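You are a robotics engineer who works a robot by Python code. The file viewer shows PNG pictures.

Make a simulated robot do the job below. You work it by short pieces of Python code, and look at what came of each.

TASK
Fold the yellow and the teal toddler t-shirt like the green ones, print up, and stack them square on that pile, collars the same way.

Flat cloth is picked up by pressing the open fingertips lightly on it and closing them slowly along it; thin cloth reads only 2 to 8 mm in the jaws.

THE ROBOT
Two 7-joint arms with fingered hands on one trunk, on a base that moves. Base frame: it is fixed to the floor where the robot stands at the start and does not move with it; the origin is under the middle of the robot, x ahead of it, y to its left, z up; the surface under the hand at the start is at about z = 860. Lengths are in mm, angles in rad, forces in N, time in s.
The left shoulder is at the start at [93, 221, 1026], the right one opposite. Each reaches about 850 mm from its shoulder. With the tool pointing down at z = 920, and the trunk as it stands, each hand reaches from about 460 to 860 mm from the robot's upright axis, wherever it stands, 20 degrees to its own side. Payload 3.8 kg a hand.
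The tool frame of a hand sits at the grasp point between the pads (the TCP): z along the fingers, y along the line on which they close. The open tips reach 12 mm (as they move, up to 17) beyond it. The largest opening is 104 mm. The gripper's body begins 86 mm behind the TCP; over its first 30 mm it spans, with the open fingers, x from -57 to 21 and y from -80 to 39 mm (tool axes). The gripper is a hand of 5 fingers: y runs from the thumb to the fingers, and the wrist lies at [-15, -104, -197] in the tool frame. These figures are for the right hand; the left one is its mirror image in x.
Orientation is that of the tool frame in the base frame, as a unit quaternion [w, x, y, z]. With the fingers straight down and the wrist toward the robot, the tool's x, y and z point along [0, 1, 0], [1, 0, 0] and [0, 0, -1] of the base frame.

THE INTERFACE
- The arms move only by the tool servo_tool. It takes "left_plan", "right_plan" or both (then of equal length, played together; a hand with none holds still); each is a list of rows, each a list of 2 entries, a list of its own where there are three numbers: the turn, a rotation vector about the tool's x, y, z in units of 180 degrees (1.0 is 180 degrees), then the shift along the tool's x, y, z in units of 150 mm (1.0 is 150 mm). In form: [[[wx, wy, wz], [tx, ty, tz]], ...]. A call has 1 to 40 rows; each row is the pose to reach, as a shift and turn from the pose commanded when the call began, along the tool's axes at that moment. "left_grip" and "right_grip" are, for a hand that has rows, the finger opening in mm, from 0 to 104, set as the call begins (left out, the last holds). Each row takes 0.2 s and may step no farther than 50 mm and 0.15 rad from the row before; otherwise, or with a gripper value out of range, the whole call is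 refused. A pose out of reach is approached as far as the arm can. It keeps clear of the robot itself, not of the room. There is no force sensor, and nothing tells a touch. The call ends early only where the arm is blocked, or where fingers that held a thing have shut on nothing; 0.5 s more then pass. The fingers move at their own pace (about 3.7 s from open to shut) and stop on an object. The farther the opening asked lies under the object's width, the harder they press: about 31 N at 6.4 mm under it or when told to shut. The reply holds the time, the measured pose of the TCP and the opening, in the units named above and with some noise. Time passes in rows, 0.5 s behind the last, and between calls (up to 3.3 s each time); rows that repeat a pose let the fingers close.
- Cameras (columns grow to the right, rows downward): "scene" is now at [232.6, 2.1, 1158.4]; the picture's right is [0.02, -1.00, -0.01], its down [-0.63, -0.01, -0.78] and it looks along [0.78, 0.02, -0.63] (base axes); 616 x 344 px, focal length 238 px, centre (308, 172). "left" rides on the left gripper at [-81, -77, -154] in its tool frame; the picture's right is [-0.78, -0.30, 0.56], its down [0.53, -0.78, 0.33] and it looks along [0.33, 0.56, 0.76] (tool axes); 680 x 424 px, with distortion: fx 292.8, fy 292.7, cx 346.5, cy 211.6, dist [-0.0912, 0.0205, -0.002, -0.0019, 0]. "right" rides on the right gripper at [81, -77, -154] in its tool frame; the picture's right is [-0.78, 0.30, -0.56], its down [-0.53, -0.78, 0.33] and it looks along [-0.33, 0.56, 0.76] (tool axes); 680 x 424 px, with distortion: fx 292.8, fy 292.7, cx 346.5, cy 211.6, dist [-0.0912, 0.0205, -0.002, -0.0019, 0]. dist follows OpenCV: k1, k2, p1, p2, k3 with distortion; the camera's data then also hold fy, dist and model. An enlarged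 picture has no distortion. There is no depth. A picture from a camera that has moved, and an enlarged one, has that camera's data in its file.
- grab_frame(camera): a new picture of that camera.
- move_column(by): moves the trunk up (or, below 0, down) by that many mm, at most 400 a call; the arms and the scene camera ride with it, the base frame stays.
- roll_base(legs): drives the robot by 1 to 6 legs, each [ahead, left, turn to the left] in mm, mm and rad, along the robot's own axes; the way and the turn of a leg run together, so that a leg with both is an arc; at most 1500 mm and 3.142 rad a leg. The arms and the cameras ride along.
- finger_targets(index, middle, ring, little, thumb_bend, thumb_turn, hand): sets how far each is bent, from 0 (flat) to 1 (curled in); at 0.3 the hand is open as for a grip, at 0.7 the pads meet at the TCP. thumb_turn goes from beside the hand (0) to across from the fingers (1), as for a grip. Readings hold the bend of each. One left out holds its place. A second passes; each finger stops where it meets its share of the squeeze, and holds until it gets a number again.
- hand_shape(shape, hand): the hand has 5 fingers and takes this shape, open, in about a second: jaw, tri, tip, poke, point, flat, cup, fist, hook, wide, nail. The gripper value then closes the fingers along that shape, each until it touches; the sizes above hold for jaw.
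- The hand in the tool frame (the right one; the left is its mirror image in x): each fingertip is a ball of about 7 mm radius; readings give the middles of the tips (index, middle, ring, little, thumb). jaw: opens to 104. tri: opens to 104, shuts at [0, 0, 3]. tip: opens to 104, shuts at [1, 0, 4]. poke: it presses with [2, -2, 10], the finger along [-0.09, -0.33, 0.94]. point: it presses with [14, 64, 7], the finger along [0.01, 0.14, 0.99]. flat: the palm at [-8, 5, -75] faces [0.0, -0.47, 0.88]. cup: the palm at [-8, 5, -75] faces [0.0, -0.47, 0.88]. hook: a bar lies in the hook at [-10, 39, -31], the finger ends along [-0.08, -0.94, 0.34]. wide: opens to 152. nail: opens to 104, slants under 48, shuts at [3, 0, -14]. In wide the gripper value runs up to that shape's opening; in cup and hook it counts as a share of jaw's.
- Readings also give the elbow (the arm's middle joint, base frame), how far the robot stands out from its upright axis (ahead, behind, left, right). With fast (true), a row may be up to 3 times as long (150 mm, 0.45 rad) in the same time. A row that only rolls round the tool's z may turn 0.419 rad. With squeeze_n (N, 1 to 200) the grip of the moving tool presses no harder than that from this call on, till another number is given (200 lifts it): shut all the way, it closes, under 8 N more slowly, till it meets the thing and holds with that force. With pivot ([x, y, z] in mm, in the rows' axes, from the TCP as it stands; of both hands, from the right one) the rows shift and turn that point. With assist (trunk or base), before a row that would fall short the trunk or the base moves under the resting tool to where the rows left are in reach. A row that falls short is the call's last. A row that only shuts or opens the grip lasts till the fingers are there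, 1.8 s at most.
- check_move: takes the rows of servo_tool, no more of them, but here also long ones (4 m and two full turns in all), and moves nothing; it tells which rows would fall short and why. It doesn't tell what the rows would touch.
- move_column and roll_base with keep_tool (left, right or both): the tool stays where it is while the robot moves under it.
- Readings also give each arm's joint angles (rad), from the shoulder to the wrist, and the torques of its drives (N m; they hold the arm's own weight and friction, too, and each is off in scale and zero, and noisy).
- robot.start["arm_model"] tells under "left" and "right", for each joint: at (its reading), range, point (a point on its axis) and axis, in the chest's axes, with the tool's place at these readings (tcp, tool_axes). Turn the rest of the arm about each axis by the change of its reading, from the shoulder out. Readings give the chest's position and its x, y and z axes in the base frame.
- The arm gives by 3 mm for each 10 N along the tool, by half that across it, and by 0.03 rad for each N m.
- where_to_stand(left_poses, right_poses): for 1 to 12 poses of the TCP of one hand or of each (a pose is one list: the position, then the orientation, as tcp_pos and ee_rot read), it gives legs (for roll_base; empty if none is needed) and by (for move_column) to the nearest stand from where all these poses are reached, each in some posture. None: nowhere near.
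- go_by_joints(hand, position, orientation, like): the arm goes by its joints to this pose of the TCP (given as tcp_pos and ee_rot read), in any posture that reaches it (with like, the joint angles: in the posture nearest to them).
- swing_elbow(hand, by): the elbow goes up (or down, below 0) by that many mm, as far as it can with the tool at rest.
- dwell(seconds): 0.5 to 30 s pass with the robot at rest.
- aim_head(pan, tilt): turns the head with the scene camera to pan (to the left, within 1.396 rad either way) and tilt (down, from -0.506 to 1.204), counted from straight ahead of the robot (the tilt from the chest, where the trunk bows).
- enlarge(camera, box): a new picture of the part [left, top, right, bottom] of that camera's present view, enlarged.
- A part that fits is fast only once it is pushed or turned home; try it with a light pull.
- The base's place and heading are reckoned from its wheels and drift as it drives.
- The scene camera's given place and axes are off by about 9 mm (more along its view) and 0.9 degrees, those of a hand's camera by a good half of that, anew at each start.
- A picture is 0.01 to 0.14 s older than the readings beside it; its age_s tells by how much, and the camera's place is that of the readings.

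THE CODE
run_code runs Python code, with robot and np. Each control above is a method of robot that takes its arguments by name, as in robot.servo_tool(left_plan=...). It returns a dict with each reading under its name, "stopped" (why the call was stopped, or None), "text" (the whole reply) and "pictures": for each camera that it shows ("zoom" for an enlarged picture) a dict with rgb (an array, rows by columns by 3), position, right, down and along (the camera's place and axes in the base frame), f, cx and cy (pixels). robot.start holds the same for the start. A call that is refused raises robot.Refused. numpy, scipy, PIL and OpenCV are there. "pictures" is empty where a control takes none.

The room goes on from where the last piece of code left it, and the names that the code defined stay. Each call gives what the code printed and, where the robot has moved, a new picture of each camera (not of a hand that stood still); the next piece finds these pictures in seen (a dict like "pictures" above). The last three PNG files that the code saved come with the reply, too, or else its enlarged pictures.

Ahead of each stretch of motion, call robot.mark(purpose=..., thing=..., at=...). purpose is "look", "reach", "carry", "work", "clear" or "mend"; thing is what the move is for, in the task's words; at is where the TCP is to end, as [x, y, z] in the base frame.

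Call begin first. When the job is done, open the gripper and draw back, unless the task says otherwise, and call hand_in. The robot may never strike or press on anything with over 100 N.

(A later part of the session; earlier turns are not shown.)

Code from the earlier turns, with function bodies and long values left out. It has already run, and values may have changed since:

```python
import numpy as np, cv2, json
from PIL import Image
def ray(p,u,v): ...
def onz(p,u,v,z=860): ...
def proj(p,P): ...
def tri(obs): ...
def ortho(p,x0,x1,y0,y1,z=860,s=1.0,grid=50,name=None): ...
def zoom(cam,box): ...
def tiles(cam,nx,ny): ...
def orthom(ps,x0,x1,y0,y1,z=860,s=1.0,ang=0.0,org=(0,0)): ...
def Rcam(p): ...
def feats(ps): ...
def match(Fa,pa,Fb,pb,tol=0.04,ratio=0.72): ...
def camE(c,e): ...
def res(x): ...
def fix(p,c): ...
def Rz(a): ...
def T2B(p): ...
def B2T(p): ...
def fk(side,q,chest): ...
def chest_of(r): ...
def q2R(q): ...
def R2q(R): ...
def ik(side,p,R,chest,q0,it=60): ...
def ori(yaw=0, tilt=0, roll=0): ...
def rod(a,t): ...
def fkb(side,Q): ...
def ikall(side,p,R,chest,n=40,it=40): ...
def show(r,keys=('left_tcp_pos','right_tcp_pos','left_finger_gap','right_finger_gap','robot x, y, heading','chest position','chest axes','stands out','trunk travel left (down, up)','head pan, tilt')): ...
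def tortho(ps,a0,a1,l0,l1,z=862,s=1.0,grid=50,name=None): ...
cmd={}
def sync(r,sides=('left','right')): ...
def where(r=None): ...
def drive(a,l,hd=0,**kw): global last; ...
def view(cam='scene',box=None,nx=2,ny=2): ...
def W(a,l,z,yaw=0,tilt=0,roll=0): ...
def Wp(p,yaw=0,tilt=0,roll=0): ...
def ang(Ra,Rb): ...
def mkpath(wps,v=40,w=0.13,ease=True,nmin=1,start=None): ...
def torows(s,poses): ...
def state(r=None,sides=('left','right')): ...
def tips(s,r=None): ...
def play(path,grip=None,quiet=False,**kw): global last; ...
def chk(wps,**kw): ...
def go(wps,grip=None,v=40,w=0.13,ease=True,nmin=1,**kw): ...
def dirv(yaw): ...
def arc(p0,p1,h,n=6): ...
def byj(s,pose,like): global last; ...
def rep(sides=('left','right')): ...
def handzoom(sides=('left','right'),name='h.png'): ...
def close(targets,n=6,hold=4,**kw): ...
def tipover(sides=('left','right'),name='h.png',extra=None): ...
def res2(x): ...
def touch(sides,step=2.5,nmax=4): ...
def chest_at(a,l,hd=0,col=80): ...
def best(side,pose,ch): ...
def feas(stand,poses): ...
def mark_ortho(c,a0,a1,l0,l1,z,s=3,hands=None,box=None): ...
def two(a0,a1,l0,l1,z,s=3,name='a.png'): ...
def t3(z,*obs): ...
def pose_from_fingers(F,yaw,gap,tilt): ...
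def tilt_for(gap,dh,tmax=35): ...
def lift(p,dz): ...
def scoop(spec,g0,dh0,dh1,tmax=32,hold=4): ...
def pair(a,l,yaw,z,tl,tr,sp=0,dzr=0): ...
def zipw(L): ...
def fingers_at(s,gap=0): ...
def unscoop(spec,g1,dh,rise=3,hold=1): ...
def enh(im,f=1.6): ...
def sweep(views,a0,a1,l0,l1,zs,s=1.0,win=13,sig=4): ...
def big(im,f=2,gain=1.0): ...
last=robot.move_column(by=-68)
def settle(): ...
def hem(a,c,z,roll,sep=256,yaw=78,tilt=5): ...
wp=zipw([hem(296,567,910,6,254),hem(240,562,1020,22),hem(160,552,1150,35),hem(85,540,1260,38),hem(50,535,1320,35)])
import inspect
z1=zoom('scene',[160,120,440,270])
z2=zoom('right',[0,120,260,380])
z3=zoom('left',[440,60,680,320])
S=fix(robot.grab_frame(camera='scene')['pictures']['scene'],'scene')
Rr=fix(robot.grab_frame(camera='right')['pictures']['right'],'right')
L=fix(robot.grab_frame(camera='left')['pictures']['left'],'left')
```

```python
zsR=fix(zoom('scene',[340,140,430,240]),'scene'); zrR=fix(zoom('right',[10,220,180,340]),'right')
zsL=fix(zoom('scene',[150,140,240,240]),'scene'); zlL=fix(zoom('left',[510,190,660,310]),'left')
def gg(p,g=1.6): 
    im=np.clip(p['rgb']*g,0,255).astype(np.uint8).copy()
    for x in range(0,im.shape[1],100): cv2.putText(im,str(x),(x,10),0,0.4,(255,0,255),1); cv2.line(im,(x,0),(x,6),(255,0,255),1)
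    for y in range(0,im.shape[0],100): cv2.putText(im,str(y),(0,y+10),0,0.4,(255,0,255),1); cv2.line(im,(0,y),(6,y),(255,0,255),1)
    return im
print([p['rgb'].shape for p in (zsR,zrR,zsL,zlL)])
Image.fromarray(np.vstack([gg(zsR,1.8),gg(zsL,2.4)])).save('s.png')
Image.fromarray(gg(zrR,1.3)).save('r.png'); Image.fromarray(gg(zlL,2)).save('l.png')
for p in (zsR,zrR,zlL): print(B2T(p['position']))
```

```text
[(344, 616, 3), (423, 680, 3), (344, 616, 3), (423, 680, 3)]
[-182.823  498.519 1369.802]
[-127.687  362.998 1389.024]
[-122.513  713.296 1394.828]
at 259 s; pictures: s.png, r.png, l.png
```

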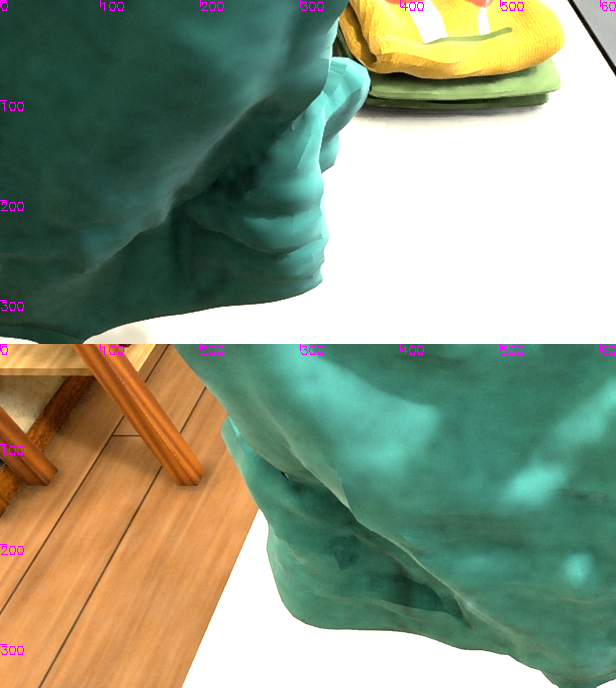

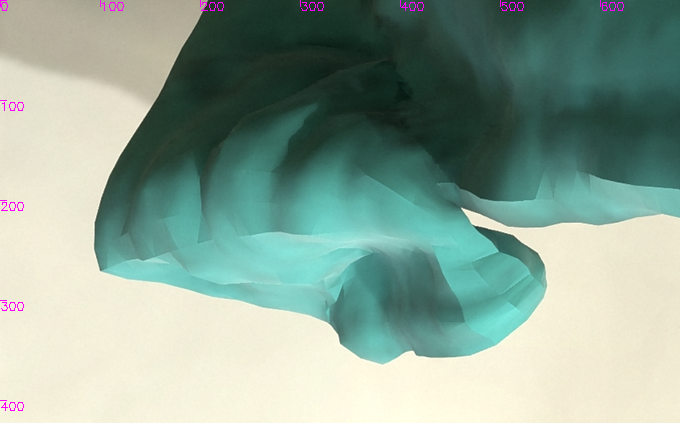

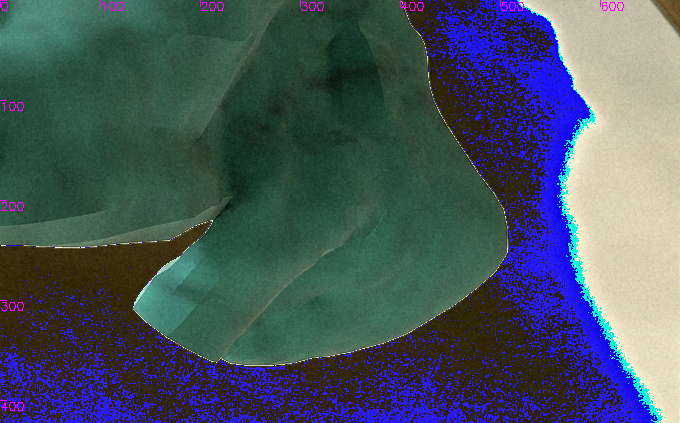

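```python
def tt(n,o):
    P,e=tri(o); print(n,np.round(B2T(P)),e)
tt('R low',[(zsR,320,283),(zrR,102,271)])
tt('R cuffA',[(zsR,345,60),(zrR,545,280)])
tt('R cuffB',[(zsR,368,85),(zrR,480,350)])
tt('R cuffB2',[(zsR,368,85),(zrR,385,362)])
tt('R cuffC',[(zsR,335,163),(zrR,385,362)])
tt('R cuffC2',[(zsR,335,163),(zrR,330,320)])
tt('R underarm',[(zsR,300,115),(zrR,440,185)])
tt('R ridge',[(zsR,320,140),(zrR,380,245)])
tt('L low',[(zsL,305,277),(zlL,507,250)])
tt('L cuff',[(zsL,222,80),(zlL,134,307)])
tt('L cuff2',[(zsL,222,80),(zlL,220,360)])
tt('L cuff3',[(zsL,265,180),(zlL,220,360)])
tt('L underarm',[(zsL,285,130),(zlL,230,200)])
tt('collarR',[(S,317,242),(Rr,58,190)]); tt('collarL',[(S,273,241),(L,610,157)])
```

```text
R low [  10.  358. 1015.] [3.2, 3.2]
R cuffA [  48.  371. 1133.] [1.0, 1.0]
R cuffB [  56.  352. 1109.] [1.6, 1.6]
R cuffB2 [  40.  352. 1115.] [11.0, 11.0]
R cuffC [  75.  341. 1031.] [1.2, 1.2]
R cuffC2 [  44.  355. 1064.] [4.7, 4.7]
R underarm [  23.  390. 1123.] [5.0, 5.0]
R ridge [  28.  375. 1100.] [5.0, 5.0]
L low [  24.  687. 1008.] [0.2, 0.2]
L cuff [  56.  688. 1125.] [6.0, 6.0]
L cuff2 [  64.  703. 1104.] [3.4, 3.4]
L cuff3 [  75.  705. 1048.] [17.0, 17.0]
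L underarm [  36.  664. 1107.] [0.3, 0.3]
collarR [  3. 475. 958.] [3.2, 3.2]
collarL [  8. 558. 957.] [1.2, 1.2]
at 259 s; pictures: none, as the robot has not moved
```

```python
def hp(a,c,z,roll,**k):
    l,r=hem(a,c,z,roll,**k); return [('left',l),('right',r)]
poses=hp(400,535,880,15)+hp(400,535,880,25)+hp(400,535,880,6)+hp(80,535,1205,35)+hp(230,535,1055,32)
for st in [(-293,505,0,112),(-293,505,0,80),(-270,505,0,112),(-270,505,0,80),(-270,505,0,40),(-270,530,0,112),(-270,530,0,80)]:
    feas(st,poses)
print(last['text'])
```

```text
(-293, 505, 0, 112)  0.79  0.78  1.03  0.92   --    --   0.16  0.15  0.44  0.43
(-293, 505, 0, 80)  0.89  0.79  1.06  1.00  0.61  0.64  0.23  0.22  0.43  0.42
(-270, 505, 0, 112)  0.96  0.93  0.94  0.88  0.71  0.74  0.10  0.10  0.35  0.35
(-270, 505, 0, 80)  0.94  0.81  1.15  1.06  0.75  0.82  0.18  0.17  0.34  0.34
(-270, 505, 0, 40)  0.93  0.83  1.06  1.05  0.85  0.85  0.30  0.30  0.35  0.35
(-270, 530, 0, 112)  0.92  0.96  1.08  1.03  0.73  0.74  0.09  0.09  0.34  0.34
(-270, 530, 0, 80)  0.87  1.02  1.13  1.00  0.87  0.85  0.17  0.17  0.33  0.33
clock: 257.8
left_tcp_pos: [614.7, 390.0, 1319.6]
left_ee_rot: [0.067, 0.951, -0.07, 0.294]
left_finger_gap: 0.0
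left_shape: jaw
left_bend: [0.67, 0.71, 0.72, 0.72, 0.7, 1.0]
left_fingertips: [[-6.4, 4.9, 4.5], [12.5, 0.1, 4.4], [28.5, 0.1, -0.5], [43.0, 1.9, -12.3], [-0.1, -5.1, 3.5]]
left_joint angles: [1.278, 0.873, -0.216, 2.313, 1.632, -1.737, -0.272]
left_joint torques: [9.49, 1.94, 4.25, -3.17, -0.49, 0.67, 0.05]
left_elbow: [602.9, 701.2, 1211.0]
right_tcp_pos: [516.8, 153.9, 1318.3]
right_ee_rot: [0.3, 0.294, 0.906, -0.051]
right_finger_gap: 0.0
right_shape: jaw
right_bend: [0.7, 0.71, 0.72, 0.72, 0.7, 1.0]
right_fingertips: [[5.9, 1.8, 4.0], [-10.5, 1.8, 5.2], [-27.1, -0.9, 0.6], [-42.7, 1.8, -12.7], [-1.3, -8.4, 3.7]]
right_joint angles: [1.421, 0.73, -0.419, 2.323, 1.51, -1.735, -0.127]
right_joint torques: [9.67, 2.41, 6.4, -1.5, -0.77, 0.87, -0.02]
right_elbow: [314.0, -95.9, 1230.0]
left joints allow a turn about the tool's z of: [2.967, -0.524]
right joints allow a turn about the tool's z of: [0.524, -3.142]
trunk travel left (down, up): [-321.0, 135.0]
robot x, y, heading: [236.8, 373.2, -0.388]
stands out: [380.0, 380.0, 520.0, 480.0]
chest position: [222.4, 381.4, 1250.3]
chest axes: [[0.924, -0.3791, -0.0497], [0.3796, 0.9252, 0.0], [0.046, -0.0189, 0.9988]]
head pan, tilt: [-0.002, 0.801]
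at 259 s; pictures: none, as the robot has not moved
```

```python
robot.mark(purpose='mend',thing='teal t-shirt',at=list(T2B([400,535,882])))
last=robot.move_column(by=-88); sync(last); state()
wp=zipw([hem(88,535,1205,35),hem(140,535,1150,35),hem(205,535,1085,33),hem(325,535,962,25),hem(385,535,905,18),hem(400,535,882,15)])
r=chk(wp); print(r['text'])
if 'every row' in r['text']:
    go({s:x[:3] for s,x in wp.items()},v=20,w=0.08)
```

```text
left at [  50.7  662.6 1232.4] err [0. 0. 0.] rot 0.0 gap 0.0 q [ 1.41  0.96 -0.22  2.35  1.72 -1.7  -0.22] elbow [ -70.  962. 1135.]
right at [  48.8  407.2 1230.6] err [0. 0. 0.] rot 0.0 gap 0.0 q [ 1.56  0.77 -0.42  2.36  1.59 -1.72 -0.06] elbow [ -27.   91. 1153.]
14 rows: every row is in reach
left fingertips at the last pose, as now bent (base frame): [[932.0, 252.0, 876.0], [950.0, 255.0, 881.0], [965.0, 253.0, 889.0], [976.0, 250.0, 904.0], [939.0, 261.0, 878.0]]
right fingertips at the last pose, as now bent (base frame): [[842.0, 26.0, 879.0], [855.0, 16.0, 882.0], [865.0, 5.0, 891.0], [876.0, -1.0, 908.0], [841.0, 13.0, 880.0]]
every row is in reach
left fingertips at the last pose, as now bent (base frame): [[932.0, 252.0, 876.0], [950.0, 255.0, 881.0], [965.0, 253.0, 889.0], [976.0, 250.0, 904.0], [939.0, 261.0, 878.0]]
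right fingertips at the last pose, as now bent (base frame): [[842.0, 26.0, 879.0], [855.0, 16.0, 882.0], [865.0, 5.0, 891.0], [876.0, -1.0, 908.0], [841.0, 13.0, 880.0]]
left at [ 205.8  663.1 1084.5] err [ 0.8  0.1 -0.5] rot 0.002 gap 0.0 q [ 0.95  0.92 -0.4   2.15  1.33 -1.32 -0.63] elbow [ -91.  954. 1051.]
right at [ 206.4  407.1 1085.1] err [1.4 0.1 0.1] rot 0.008 gap 0.0 q [ 1.11  0.82 -0.61  2.15  1.21 -1.31 -0.48] elbow [ -58.   83. 1060.]
at 264 s; pictures: scene, right, left
```

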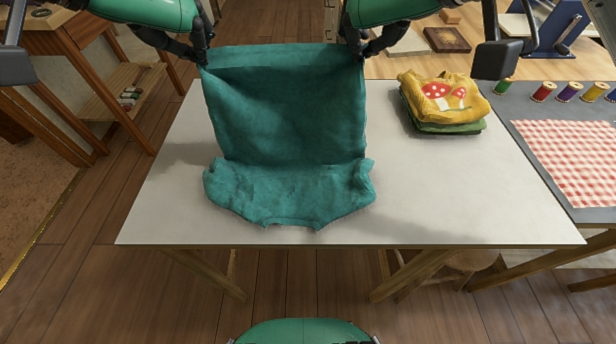

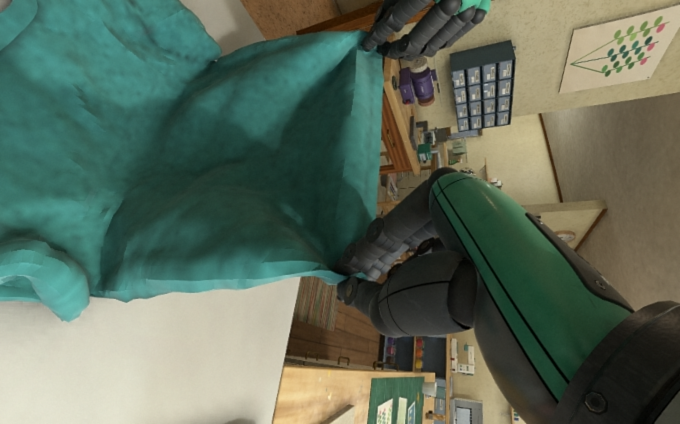

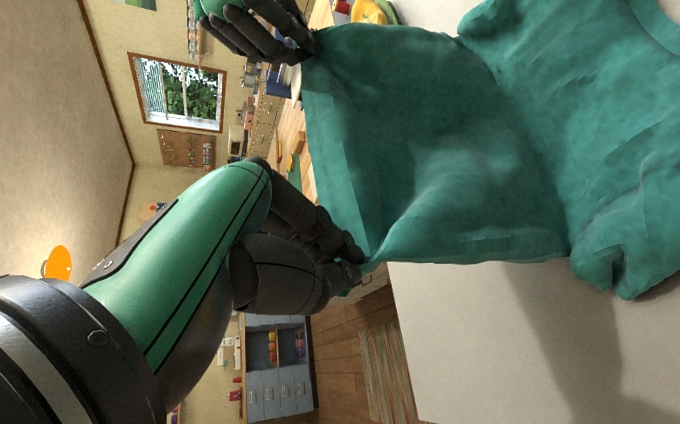

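```python
state()
V=view(box=[170,120,410,260]); tortho(V,-50,250,300,780,z=872,s=2.0,name='t.png')
a=zoom('right',[0,190,170,360]); b=zoom('left',[520,170,680,330])
Image.fromarray(np.clip(a['rgb']*1.3,0,255).astype(np.uint8)).save('r.png'); Image.fromarray(np.clip(b['rgb']*1.5,0,255).astype(np.uint8)).save('l.png')
```

```text
left at [ 205.8  663.1 1084.5] err [ 0.8  0.1 -0.5] rot 0.002 gap 0.0 q [ 0.95  0.92 -0.4   2.15  1.33 -1.32 -0.63] elbow [ -91.  954. 1051.]
right at [ 206.4  407.1 1085.1] err [1.4 0.1 0.1] rot 0.008 gap 0.0 q [ 1.11  0.82 -0.61  2.15  1.21 -1.31 -0.48] elbow [ -58.   83. 1060.]
at 264 s; pictures: t.png, r.png, l.png
```

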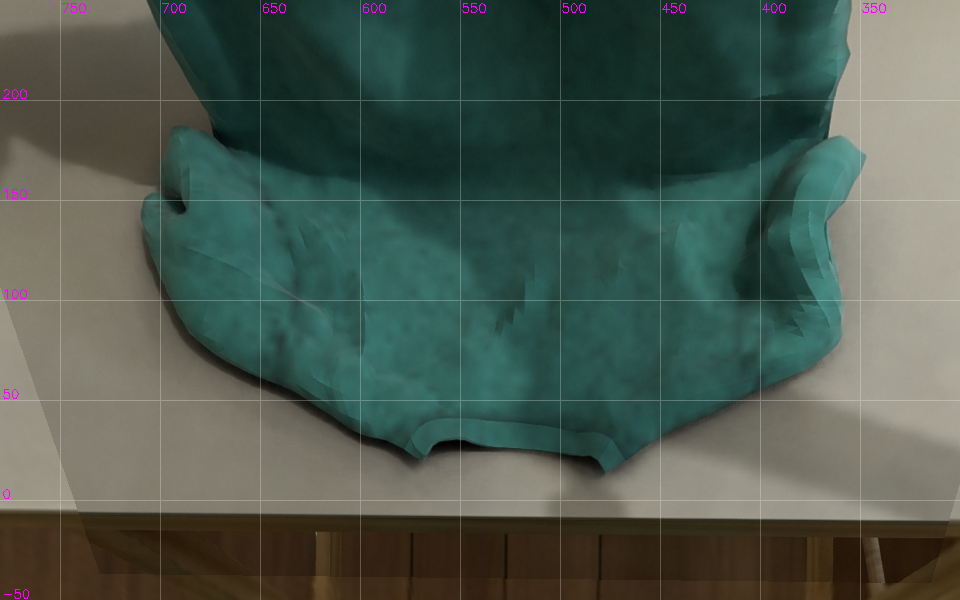

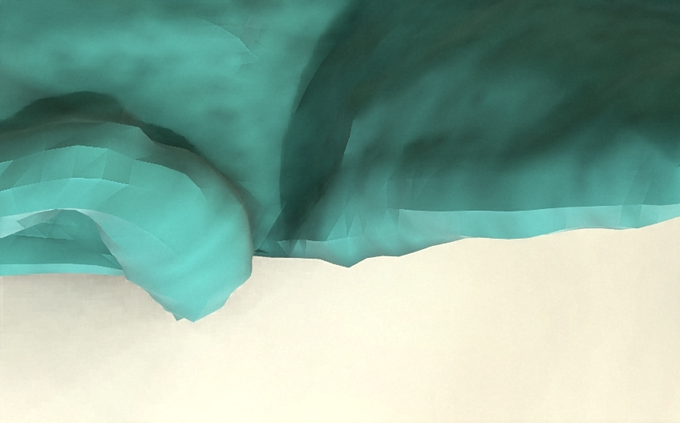

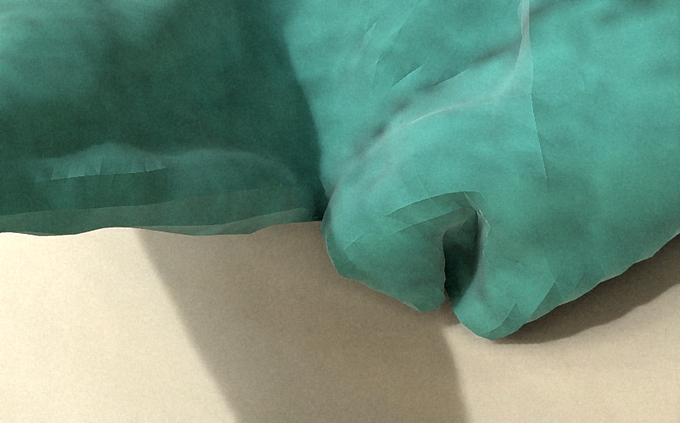

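```python
wp=zipw([hem(325,533,965,25),hem(385,532,905,18),hem(402,532,884,14)])
r=chk(wp)
if 'every row' in r['text']:
    go(wp,v=20,w=0.08)
V=view(box=[170,70,420,260]); tortho(V,-30,480,280,800,z=868,s=1.8,name='t.png')
```

```text
9 rows: every row is in reach
left fingertips at the last pose, as now bent (base frame): [[933.0, 249.0, 878.0], [951.0, 251.0, 883.0], [965.0, 249.0, 890.0], [977.0, 246.0, 906.0], [940.0, 258.0, 880.0]]
right fingertips at the last pose, as now bent (base frame): [[842.0, 22.0, 881.0], [856.0, 12.0, 884.0], [866.0, 1.0, 892.0], [877.0, -4.0, 909.0], [842.0, 10.0, 882.0]]
left at [401.6 658.5 883.5] err [-0.4 -1.5 -0.5] rot 0.003 gap 0.0 q [ 1.23  0.33 -0.65  0.76  1.34 -1.23 -1.34] elbow [  17.  805. 1051.]
right at [404.2 405.2 886.3] err [2.2 1.2 2.3] rot 0.006 gap 0.0 q [ 1.27  0.26 -0.75  0.75  1.37 -1.16 -1.27] elbow [  23.  228. 1057.]
at 269 s; pictures: scene, right, left, t.png
```

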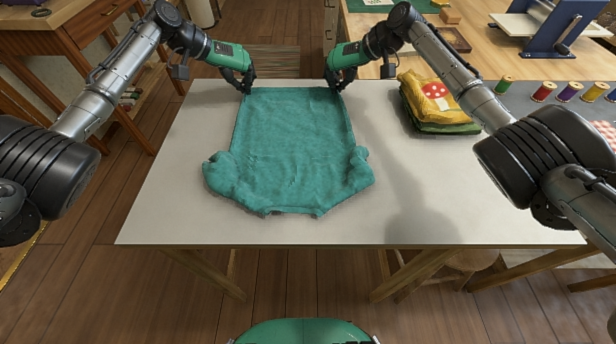

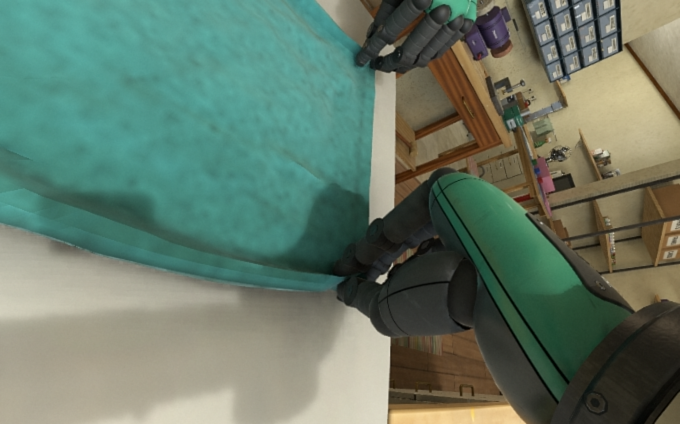

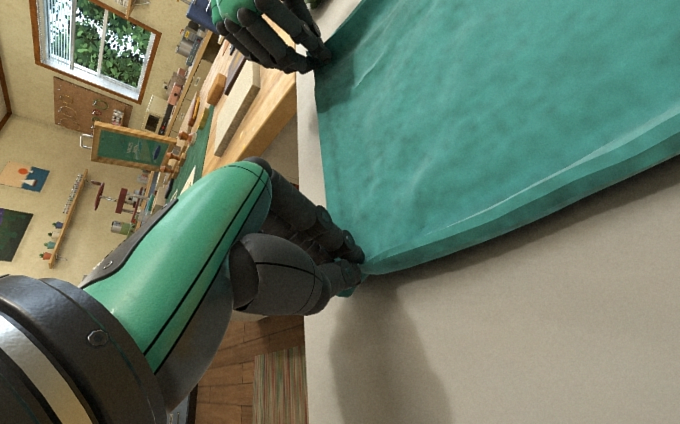

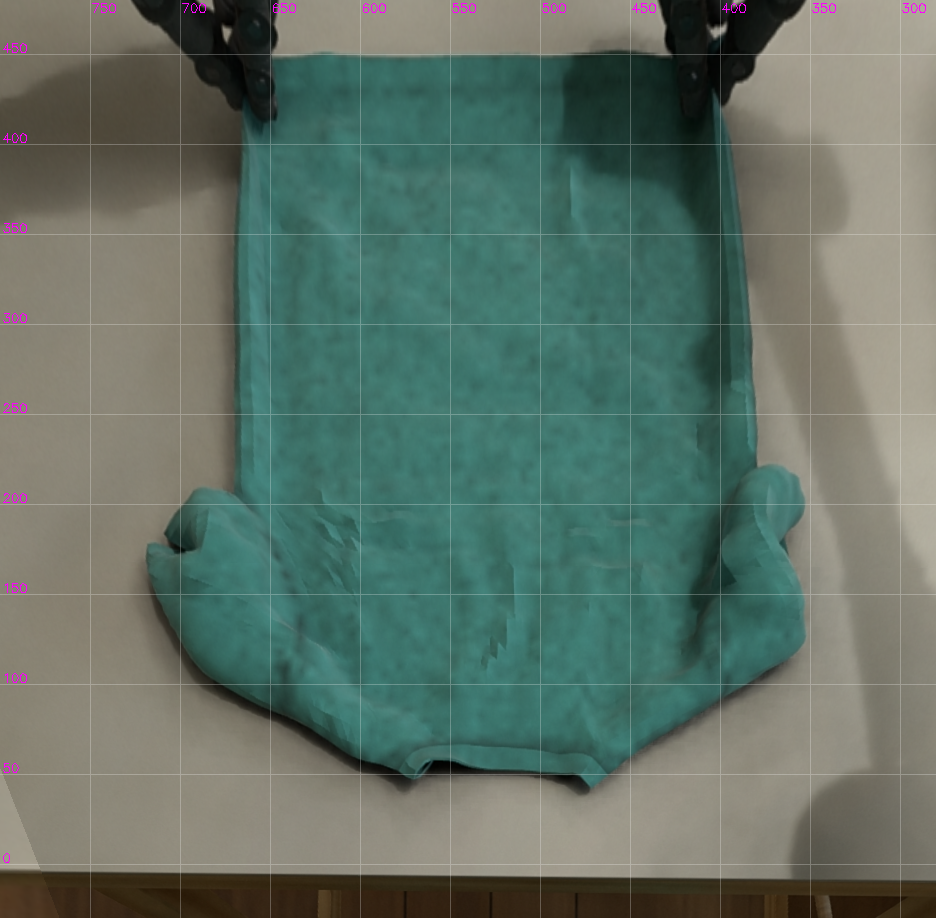

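```python
a=zoom('scene',[180,135,280,205]); b=zoom('scene',[310,130,410,200])
Image.fromarray(np.clip(a['rgb']*1.6,0,255).astype(np.uint8)).save('l.png'); Image.fromarray(np.clip(b['rgb']*1.6,0,255).astype(np.uint8)).save('r.png')
state(); rep()
```

```text
left at [401.6 658.5 883.5] err [-0.4 -1.5 -0.5] rot 0.003 gap 0.0 q [ 1.23  0.33 -0.65  0.76  1.34 -1.23 -1.34] elbow [  17.  805. 1051.]
right at [404.2 405.2 886.3] err [2.2 1.2 2.3] rot 0.006 gap 0.0 q [ 1.27  0.26 -0.75  0.75  1.37 -1.16 -1.27] elbow [  23.  228. 1057.]
left [0.67, 0.71, 0.72, 0.72, 0.7, 1.0] [17.42, 2.24, 4.3, 5.55, 0.51, 0.62, 0.05]
[[397.7, 652.1, 878.0], [414.5, 661.0, 882.3], [401.3, 663.3, 879.7]]
right [0.7, 0.71, 0.72, 0.72, 0.7, 1.0] [17.12, 2.38, 6.53, 7.53, 0.63, 0.75, 0.11]
[[400.0, 408.4, 881.2], [415.8, 404.8, 884.0], [404.6, 396.8, 882.3]]
at 269 s; pictures: l.png, r.png
```

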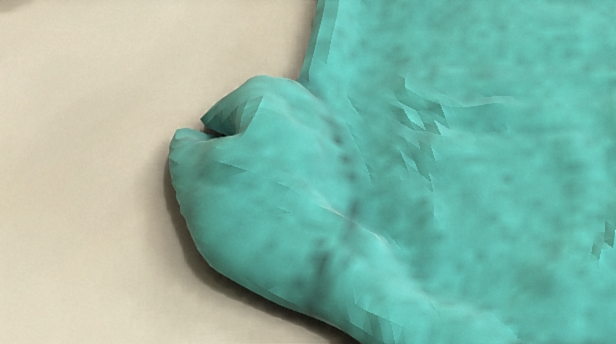

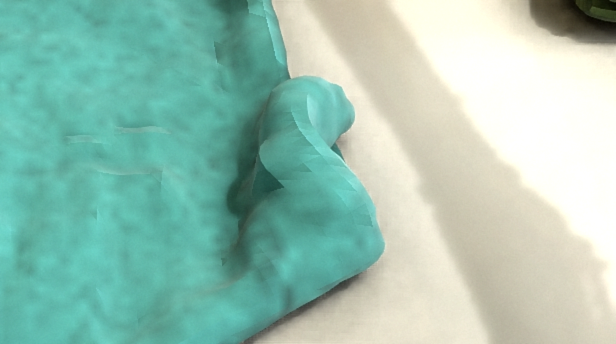

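```python
st=(-293,505,0,114)
for yaw in (90,100,112):
    feas(st,[('right',W(150,695,872,yaw,-3)),('right',W(140,730,900,yaw,-3)),('right',W(140,605,975,yaw,-15)),('right',W(140,480,895,yaw,-35)),('right',W(140,480,895,90,-40))])
feas(st,[('left',W(402,615,920,-78,20,14)),('left',W(402,570,885,-78,40,14)),('left',W(402,570,885,-85,40,14)),('left',W(402,570,885,-90,40,20))])
```

```text
(-293, 505, 0, 114)  0.46  0.35  0.63  0.44  0.55
(-293, 505, 0, 114)  0.42  0.29  0.60  0.64  0.58
(-293, 505, 0, 114)  0.36  0.25  0.57  0.61  0.38
(-293, 505, 0, 114)  0.83  0.66   --    -- 
at 269 s; pictures: none, as the robot has not moved
```

```python
robot.mark(purpose='clear',thing='teal t-shirt',at=list(T2B([400,402,925])))
go({'right':[W(402,403,884,78,5,-14),W(402,401,893,78,5,-14)]},grip={'right':32},v=3,nmin=5,ease=False,quiet=True)
robot.mark(purpose='reach',thing='teal t-shirt, left sleeve',at=list(T2B([140,690,940])))
wp={'right':[W(392,402,935,78,4,-12),W(270,500,975,88,0,-5),W(165,650,965,98,-3,0),W(142,692,940,100,-3,0)]}
r=chk(wp)
if 'every row' in r['text']: go(wp,grip={'right':44},v=32)
rep()
V=view(box=[170,70,420,260]); tortho(V,-30,480,280,800,z=868,s=1.8,name='t.png')
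```

```text
13 rows: every row is in reach
right fingertips at the last pose, as now bent (base frame): [[711.0, 406.0, 935.0], [728.0, 402.0, 935.0], [743.0, 399.0, 938.0], [759.0, 398.0, 951.0], [707.0, 359.0, 938.0]]
right at [143.3 692.5 940. ] err [1.3 0.5 0. ] rot 0.006 gap 43.2 q [ 1.33 -0.02 -1.14  1.32  1.38 -1.36 -0.55] elbow [  29.  318. 1060.]
left [0.67, 0.71, 0.72, 0.72, 0.7, 1.0] [17.47, 1.31, 4.33, 5.41, 0.63, 0.57, -0.06]
[[398.0, 652.6, 878.1], [414.9, 661.5, 882.4], [401.7, 663.8, 879.8]]
right [0.53, 0.53, 0.53, 0.53, 0.55, 1.0] [14.35, -1.48, 9.65, 5.62, 0.56, 0.65, 0.07]
[[132.0, 720.3, 934.6], [149.0, 722.7, 934.4], [147.8, 663.2, 939.4]]
at 274 s; pictures: scene, right, t.png
```

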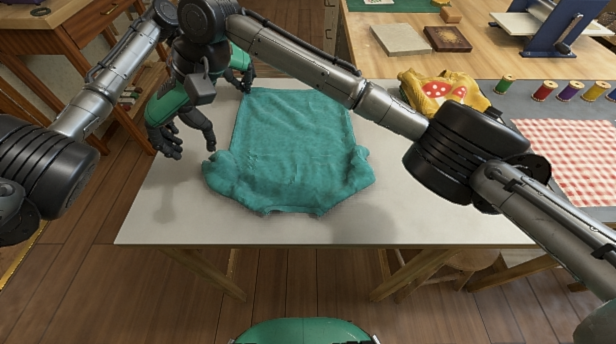

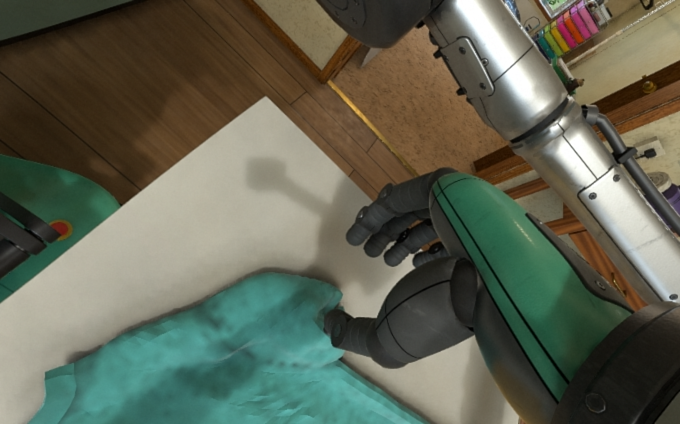

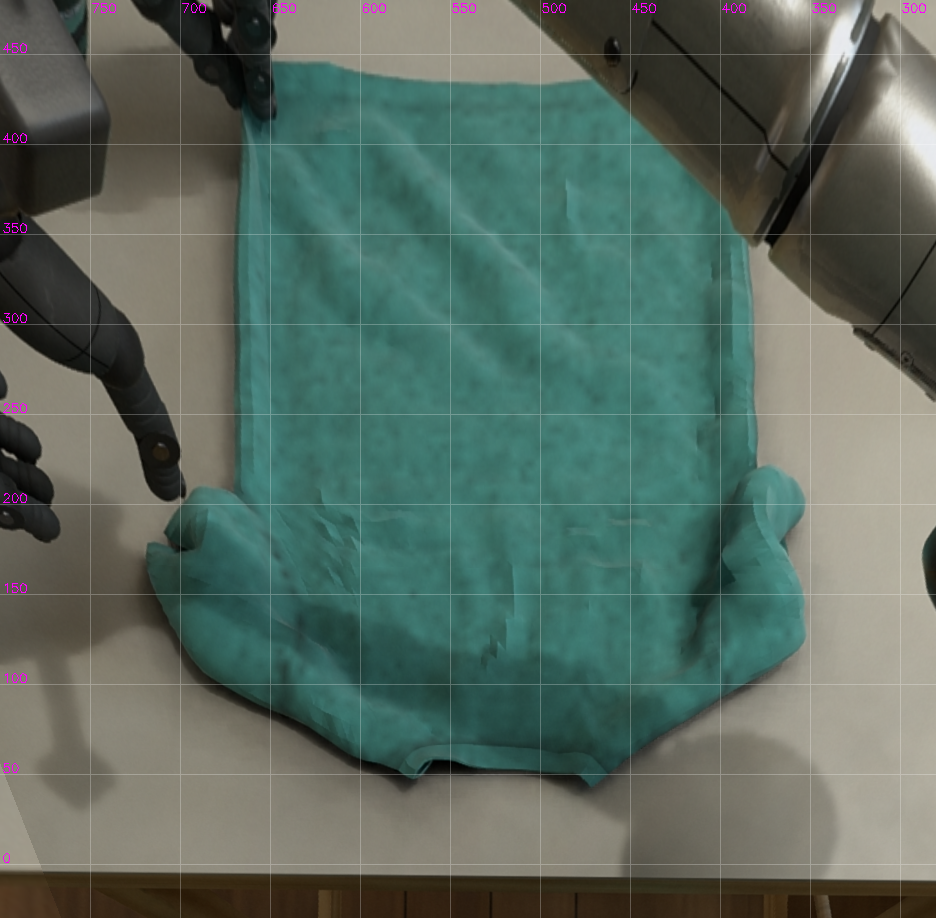

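```python
im1=mark_ortho('right',40,260,600,780,875,s=3.5,box=[130,230,420,424])
Vs=view(box=[185,135,280,215]); im2=tortho(Vs,40,260,600,780,z=875,s=3.5)
Image.fromarray(np.clip(np.hstack([im1,im2])*1.4,0,255).astype(np.uint8)).save('a.png')
a=zoom('right',[210,250,380,380]); Image.fromarray(np.clip(a['rgb']*1.6,0,255).astype(np.uint8)).save('r.png')
```

```text
at 274 s; pictures: a.png, r.png
```

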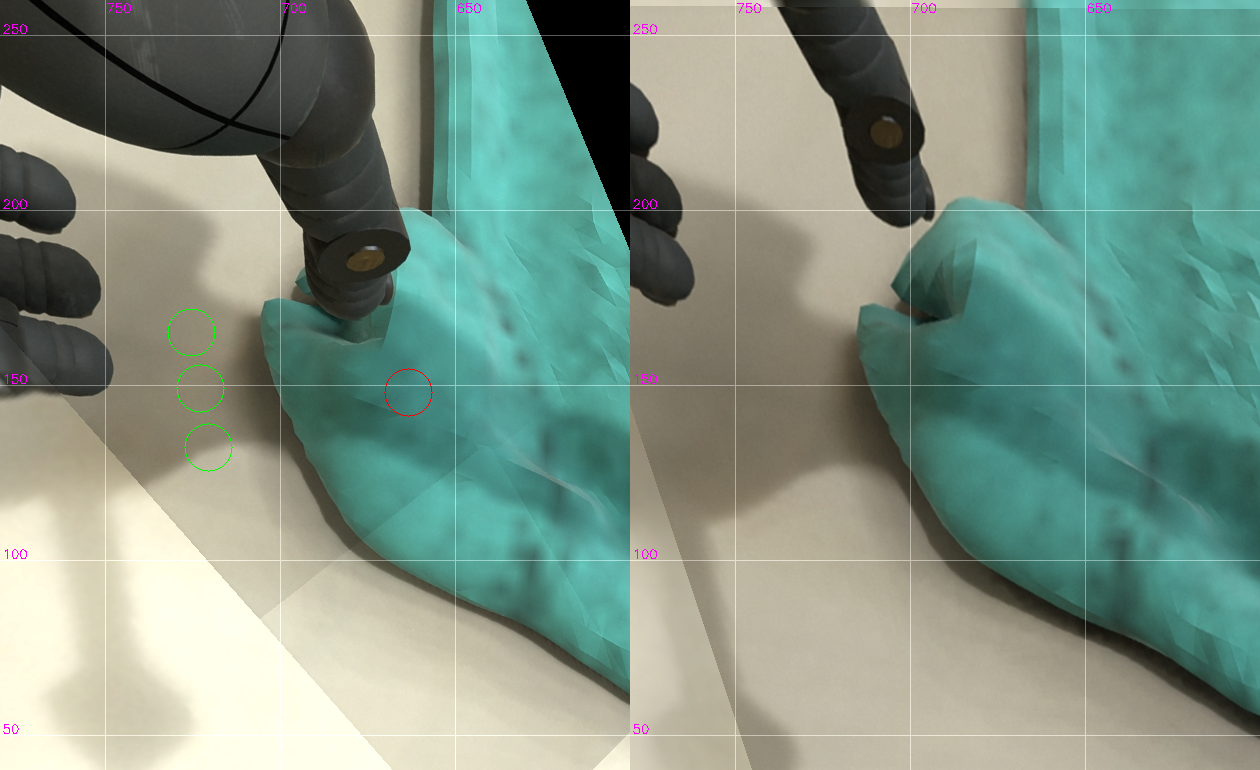

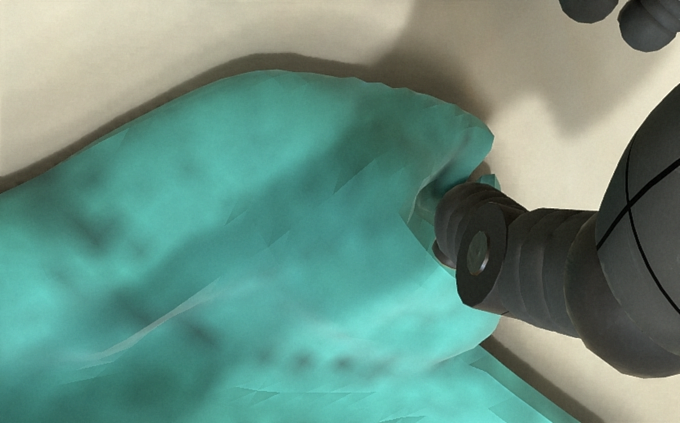

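```python
robot.mark(purpose='reach',thing='teal t-shirt, left sleeve',at=list(T2B([144,694,872])))
go({'right':[W(143,696,905,106,-4,0),W(143,695,873,108,-4,0)]},grip={'right':33},v=14)
rep()
touch(['right'],nmax=3); state(); rep()
handzoom(('right',))
```

```text
right at [145.6 695.4 873.5] err [2.6 0.4 0.5] rot 0.007 gap 34.3 q [ 1.42 -0.03 -1.42  1.18  1.63 -1.18 -0.78] elbow [  34.  322. 1077.]
left [0.67, 0.71, 0.72, 0.72, 0.7, 1.0] [18.19, 1.48, 4.55, 4.97, 0.73, 0.58, 0.0]
[[398.2, 652.4, 878.0], [415.1, 661.2, 882.3], [401.9, 663.5, 879.7]]
right [0.58, 0.57, 0.57, 0.57, 0.56, 1.0] [14.55, -0.82, 9.13, 4.45, 0.58, 0.62, 0.08]
[[133.6, 715.4, 868.2], [148.4, 721.6, 867.6], [153.2, 671.2, 872.9]]
{'right': (2.0, 871.5, 13.55)}
{'right': (-0.2, 871.7, 11.95)}
left at [401.8 658.7 883.7] err [-0.2 -1.3 -0.3] rot 0.004 gap 0.0 q [ 1.24  0.33 -0.65  0.77  1.34 -1.23 -1.34] elbow [  17.  805. 1050.]
right at [145.3 696.7 871.7] err [2.3 1.7 3.7] rot 0.006 gap 33.0 q [ 1.44 -0.02 -1.47  1.17  1.69 -1.13 -0.79] elbow [  36.  322. 1085.]
left [0.67, 0.71, 0.72, 0.72, 0.7, 1.0] [17.7, 0.79, 4.56, 5.15, 0.67, 0.58, -0.03]
[[397.9, 652.3, 878.2], [414.7, 661.2, 882.5], [401.5, 663.5, 879.9]]
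right [0.58, 0.57, 0.57, 0.57, 0.57, 1.0] [11.95, 0.56, 6.84, 2.57, 0.11, -0.04, -0.15]
[[133.5, 715.7, 866.6], [148.1, 723.0, 865.9], [153.0, 674.2, 869.8]]
at 277 s; pictures: scene, right, h.png
```

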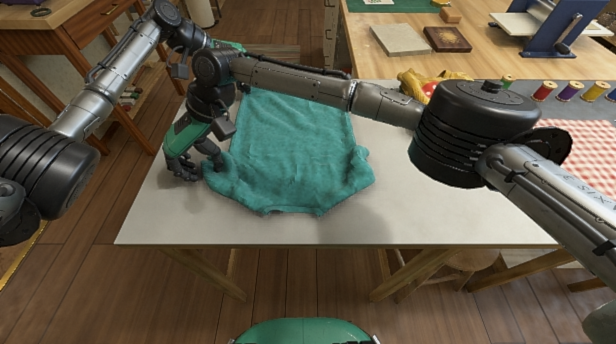

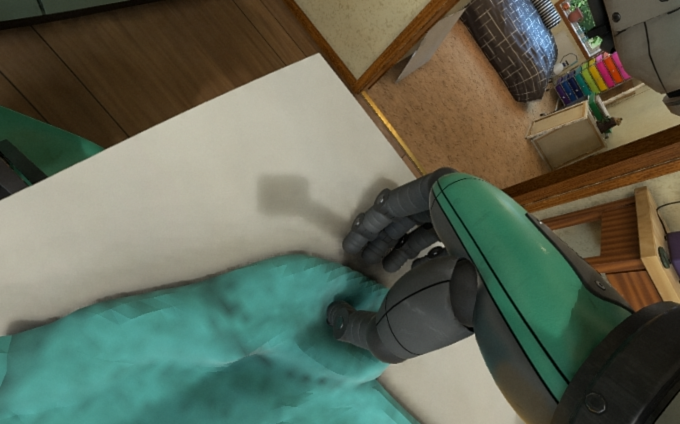

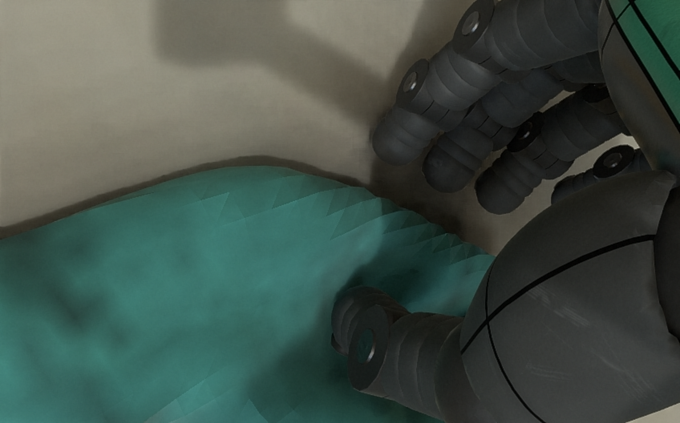

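```python
robot.mark(purpose='work',thing='teal t-shirt, left sleeve',at=list(T2B([135,715,905])))
p=np.array([143,695,869.5])-13*np.array(dirv(108))
close({'right':Wp(p,108,-4,0)},n=6,hold=4)
go({'right':[W(143,688,888,108,-4,0),W(134,712,908,104,-4,0)]},v=12)
handzoom(('right',))
```

```text
right at [148.4 682.7 871.7] err [1.4 0.1 2.2] rot 0.006 gap 0.0 q [ 1.44  0.01 -1.46  1.2   1.68 -1.14 -0.8 ] elbow [  37.  311. 1084.]
right at [135.5 712.6 908. ] err [1.5 0.6 0. ] rot 0.01 gap 0.0 q [ 1.55 -0.04 -1.51  1.23  1.73 -1.09 -0.64] elbow [  41.  325. 1114.]
at 281 s; pictures: scene, right, h.png
```

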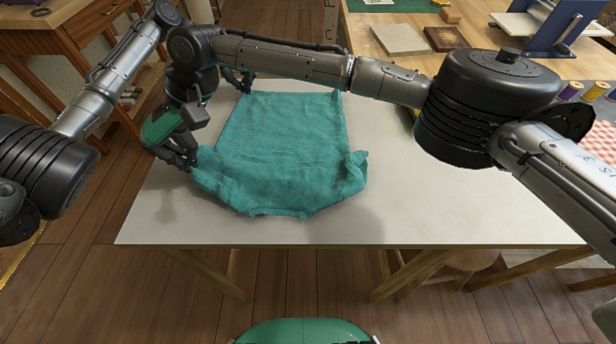

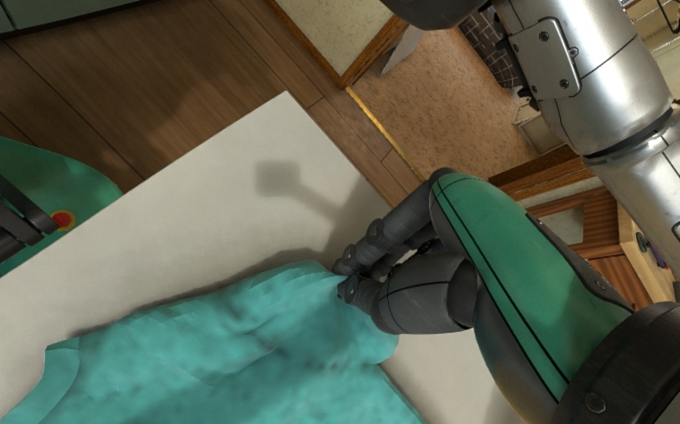

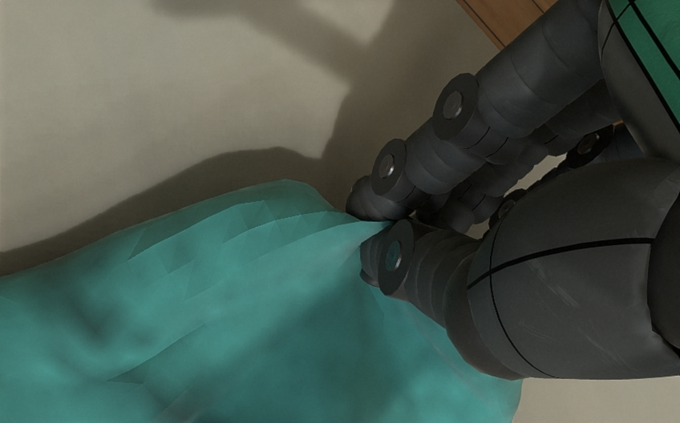

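```python
V=view(box=[160,70,410,260]); tortho(V,-30,480,300,820,z=868,s=1.8,name='t.png')
im1=mark_ortho('right',20,280,540,780,872,s=3.2,box=[30,230,440,424]); Image.fromarray(np.clip(im1*1.4,0,255).astype(np.uint8)).save('a.png')
```

```text
at 281 s; pictures: t.png, a.png
```

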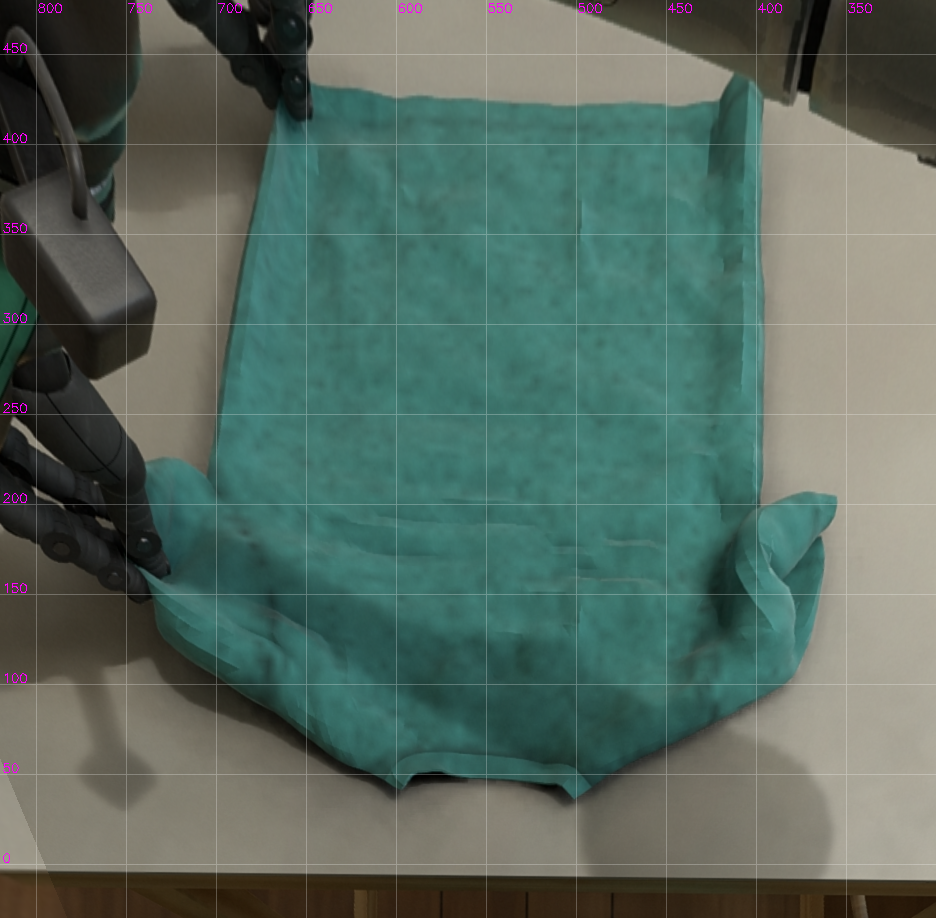

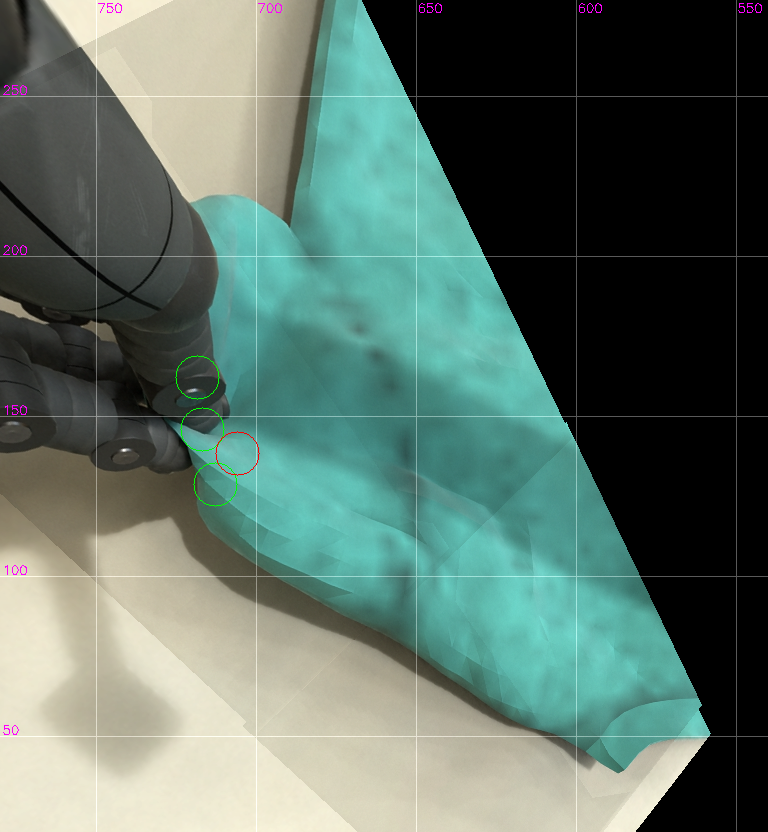

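```python
Lp=[W(402,656,896,-78,0,14),W(401,642,908,-78,-10,14),W(401,620,912,-78,-20,14),W(400,600,907,-78,-29,14),W(400,586,897,-78,-36,14),W(400,580,887,-78,-40,14)]
Rp=[W(135,694,936,101,-2,0),W(134,660,955,98,4,0),W(133,618,961,95,11,0),W(132,578,952,92,18,0),W(131,545,928,90,25,0),W(130,527,898,88,30,0)]
wp={'left':Lp,'right':Rp}; r=chk(wp)
feas((-293,505,0,114),[('left',Lp[-1]),('right',Rp[-1]),('left',Lp[2]),('right',Rp[2])])
```

```text
9 rows: left hand would fall short: row 6, 7, 8, 9 (row 6: the arm is stretched; short by 5.0 mm and 0.035 rad; the last pose is in reach with the trunk moved by -100.0 mm; with assist the robot looks for a place from which the rows are in reach)
left fingertips at the last pose, as now bent (base frame): [[902.0, 181.0, 878.0], [919.0, 179.0, 886.0], [932.0, 171.0, 892.0], [942.0, 158.0, 902.0], [908.0, 186.0, 887.0]]
right fingertips at the last pose, as now bent (base frame): [[634.0, 240.0, 896.0], [651.0, 233.0, 895.0], [663.0, 222.0, 898.0], [677.0, 212.0, 910.0], [638.0, 229.0, 892.0]]
(-293, 505, 0, 114)   --   0.62  0.52  0.75
at 281 s; pictures: scene
```

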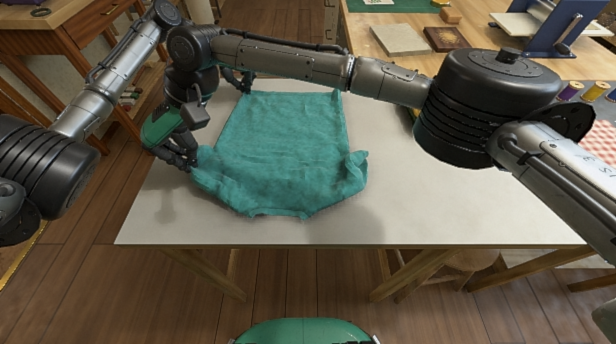

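```python
for st in [(-293,505,0,114),(-293,505,0,60),(-270,505,0,114),(-270,505,0,70)]:
    feas(st,[('left',W(400,580,887,y,t,ro)) for y,t,ro in [(-78,-40,14),(-78,-40,25),(-68,-40,14),(-68,-40,22),(-60,-40,18),(-70,-32,20)]]+[('right',Rp[0]),('right',Rp[2]),('right',Rp[-1])])
```

```text
(-293, 505, 0, 114)   --    --    --    --    --    --   0.46  0.72  0.62
(-293, 505, 0, 60)   --   0.46   --    --    --   0.46  0.48  0.72  0.47
(-270, 505, 0, 114)   --   0.46   --    --    --   0.46  0.34  0.70  0.53
(-270, 505, 0, 70)  0.34  0.54   --   0.42   --   0.56  0.51  0.64  0.41
at 281 s; pictures: none, as the robot has not moved
```

```python
for st in [(-270,505,0,114),(-270,537,0,114),(-270,537,0,70),(-268,537,0,40)]:
    feas(st,[('left',W(400,580,887,-78,-40,22)),('right',W(395,495,890,78,-40,-22)),('right',W(395,410,872,82,5,-10)),('right',Rp[0]),('right',cmd['right']),('right',Rp[-1]),('left',W(130,385,875,-100,-4)),('left',W(130,560,905,-88,30))])
```

```text
(-270, 505, 0, 114)  0.39   --   0.78  0.47  0.39  0.53  0.70  0.51
(-270, 537, 0, 114)   --   0.27  0.82  0.57  0.35  0.52  0.59  0.50
(-270, 537, 0, 70)  0.38  0.40  0.83  0.51  0.52  0.40  0.62  0.39
(-268, 537, 0, 40)  0.45  0.46  0.69  0.62  0.53  0.32  0.49  0.31
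at 281 s; pictures: none, as the robot has not moved
```

```python
robot.mark(purpose='work',thing='teal t-shirt, left side fold',at=list(T2B([130,527,898])))
keep={s:cmd[s] for s in cmd}
drive(-270,530,keep_tool='both')
last=robot.move_column(by=-45,keep_tool='both'); sync(last); print(last['stopped']); state()
wp={'left':[W(402,656,896,-78,0,15),W(401,642,908,-78,-10,17),W(401,620,912,-78,-20,19),W(400,600,907,-78,-29,21),W(400,586,897,-78,-36,22),W(400,580,889,-78,-40,22)],'right':Rp}; r=chk(wp)
V=view(box=[160,50,430,260]); tortho(V,-30,480,300,820,z=868,s=1.8,name='t.png')
```

```text
stand [-272.5  532.1   -0.4] None
None
left at [400.2 659.2 884.1] err [0. 0. 0.] rot 0.0 gap 0.0 q [ 1.21  0.43 -0.64  1.15  1.31 -1.31 -1.08] elbow [ 37. 858. 986.]
right at [134.6 712.9 909.2] err [0. 0. 0.] rot 0.0 gap 0.0 q [ 1.66  0.1  -1.45  1.5   1.71 -1.14 -0.46] elbow [  84.  312. 1083.]
9 rows: every row is in reach
left fingertips at the last pose, as now bent (base frame): [[903.0, 182.0, 879.0], [920.0, 178.0, 889.0], [932.0, 169.0, 896.0], [939.0, 155.0, 907.0], [909.0, 185.0, 888.0]]
right fingertips at the last pose, as now bent (base frame): [[632.0, 240.0, 895.0], [649.0, 233.0, 894.0], [661.0, 221.0, 897.0], [675.0, 212.0, 908.0], [636.0, 229.0, 891.0]]
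at 285 s; pictures: scene, t.png
```

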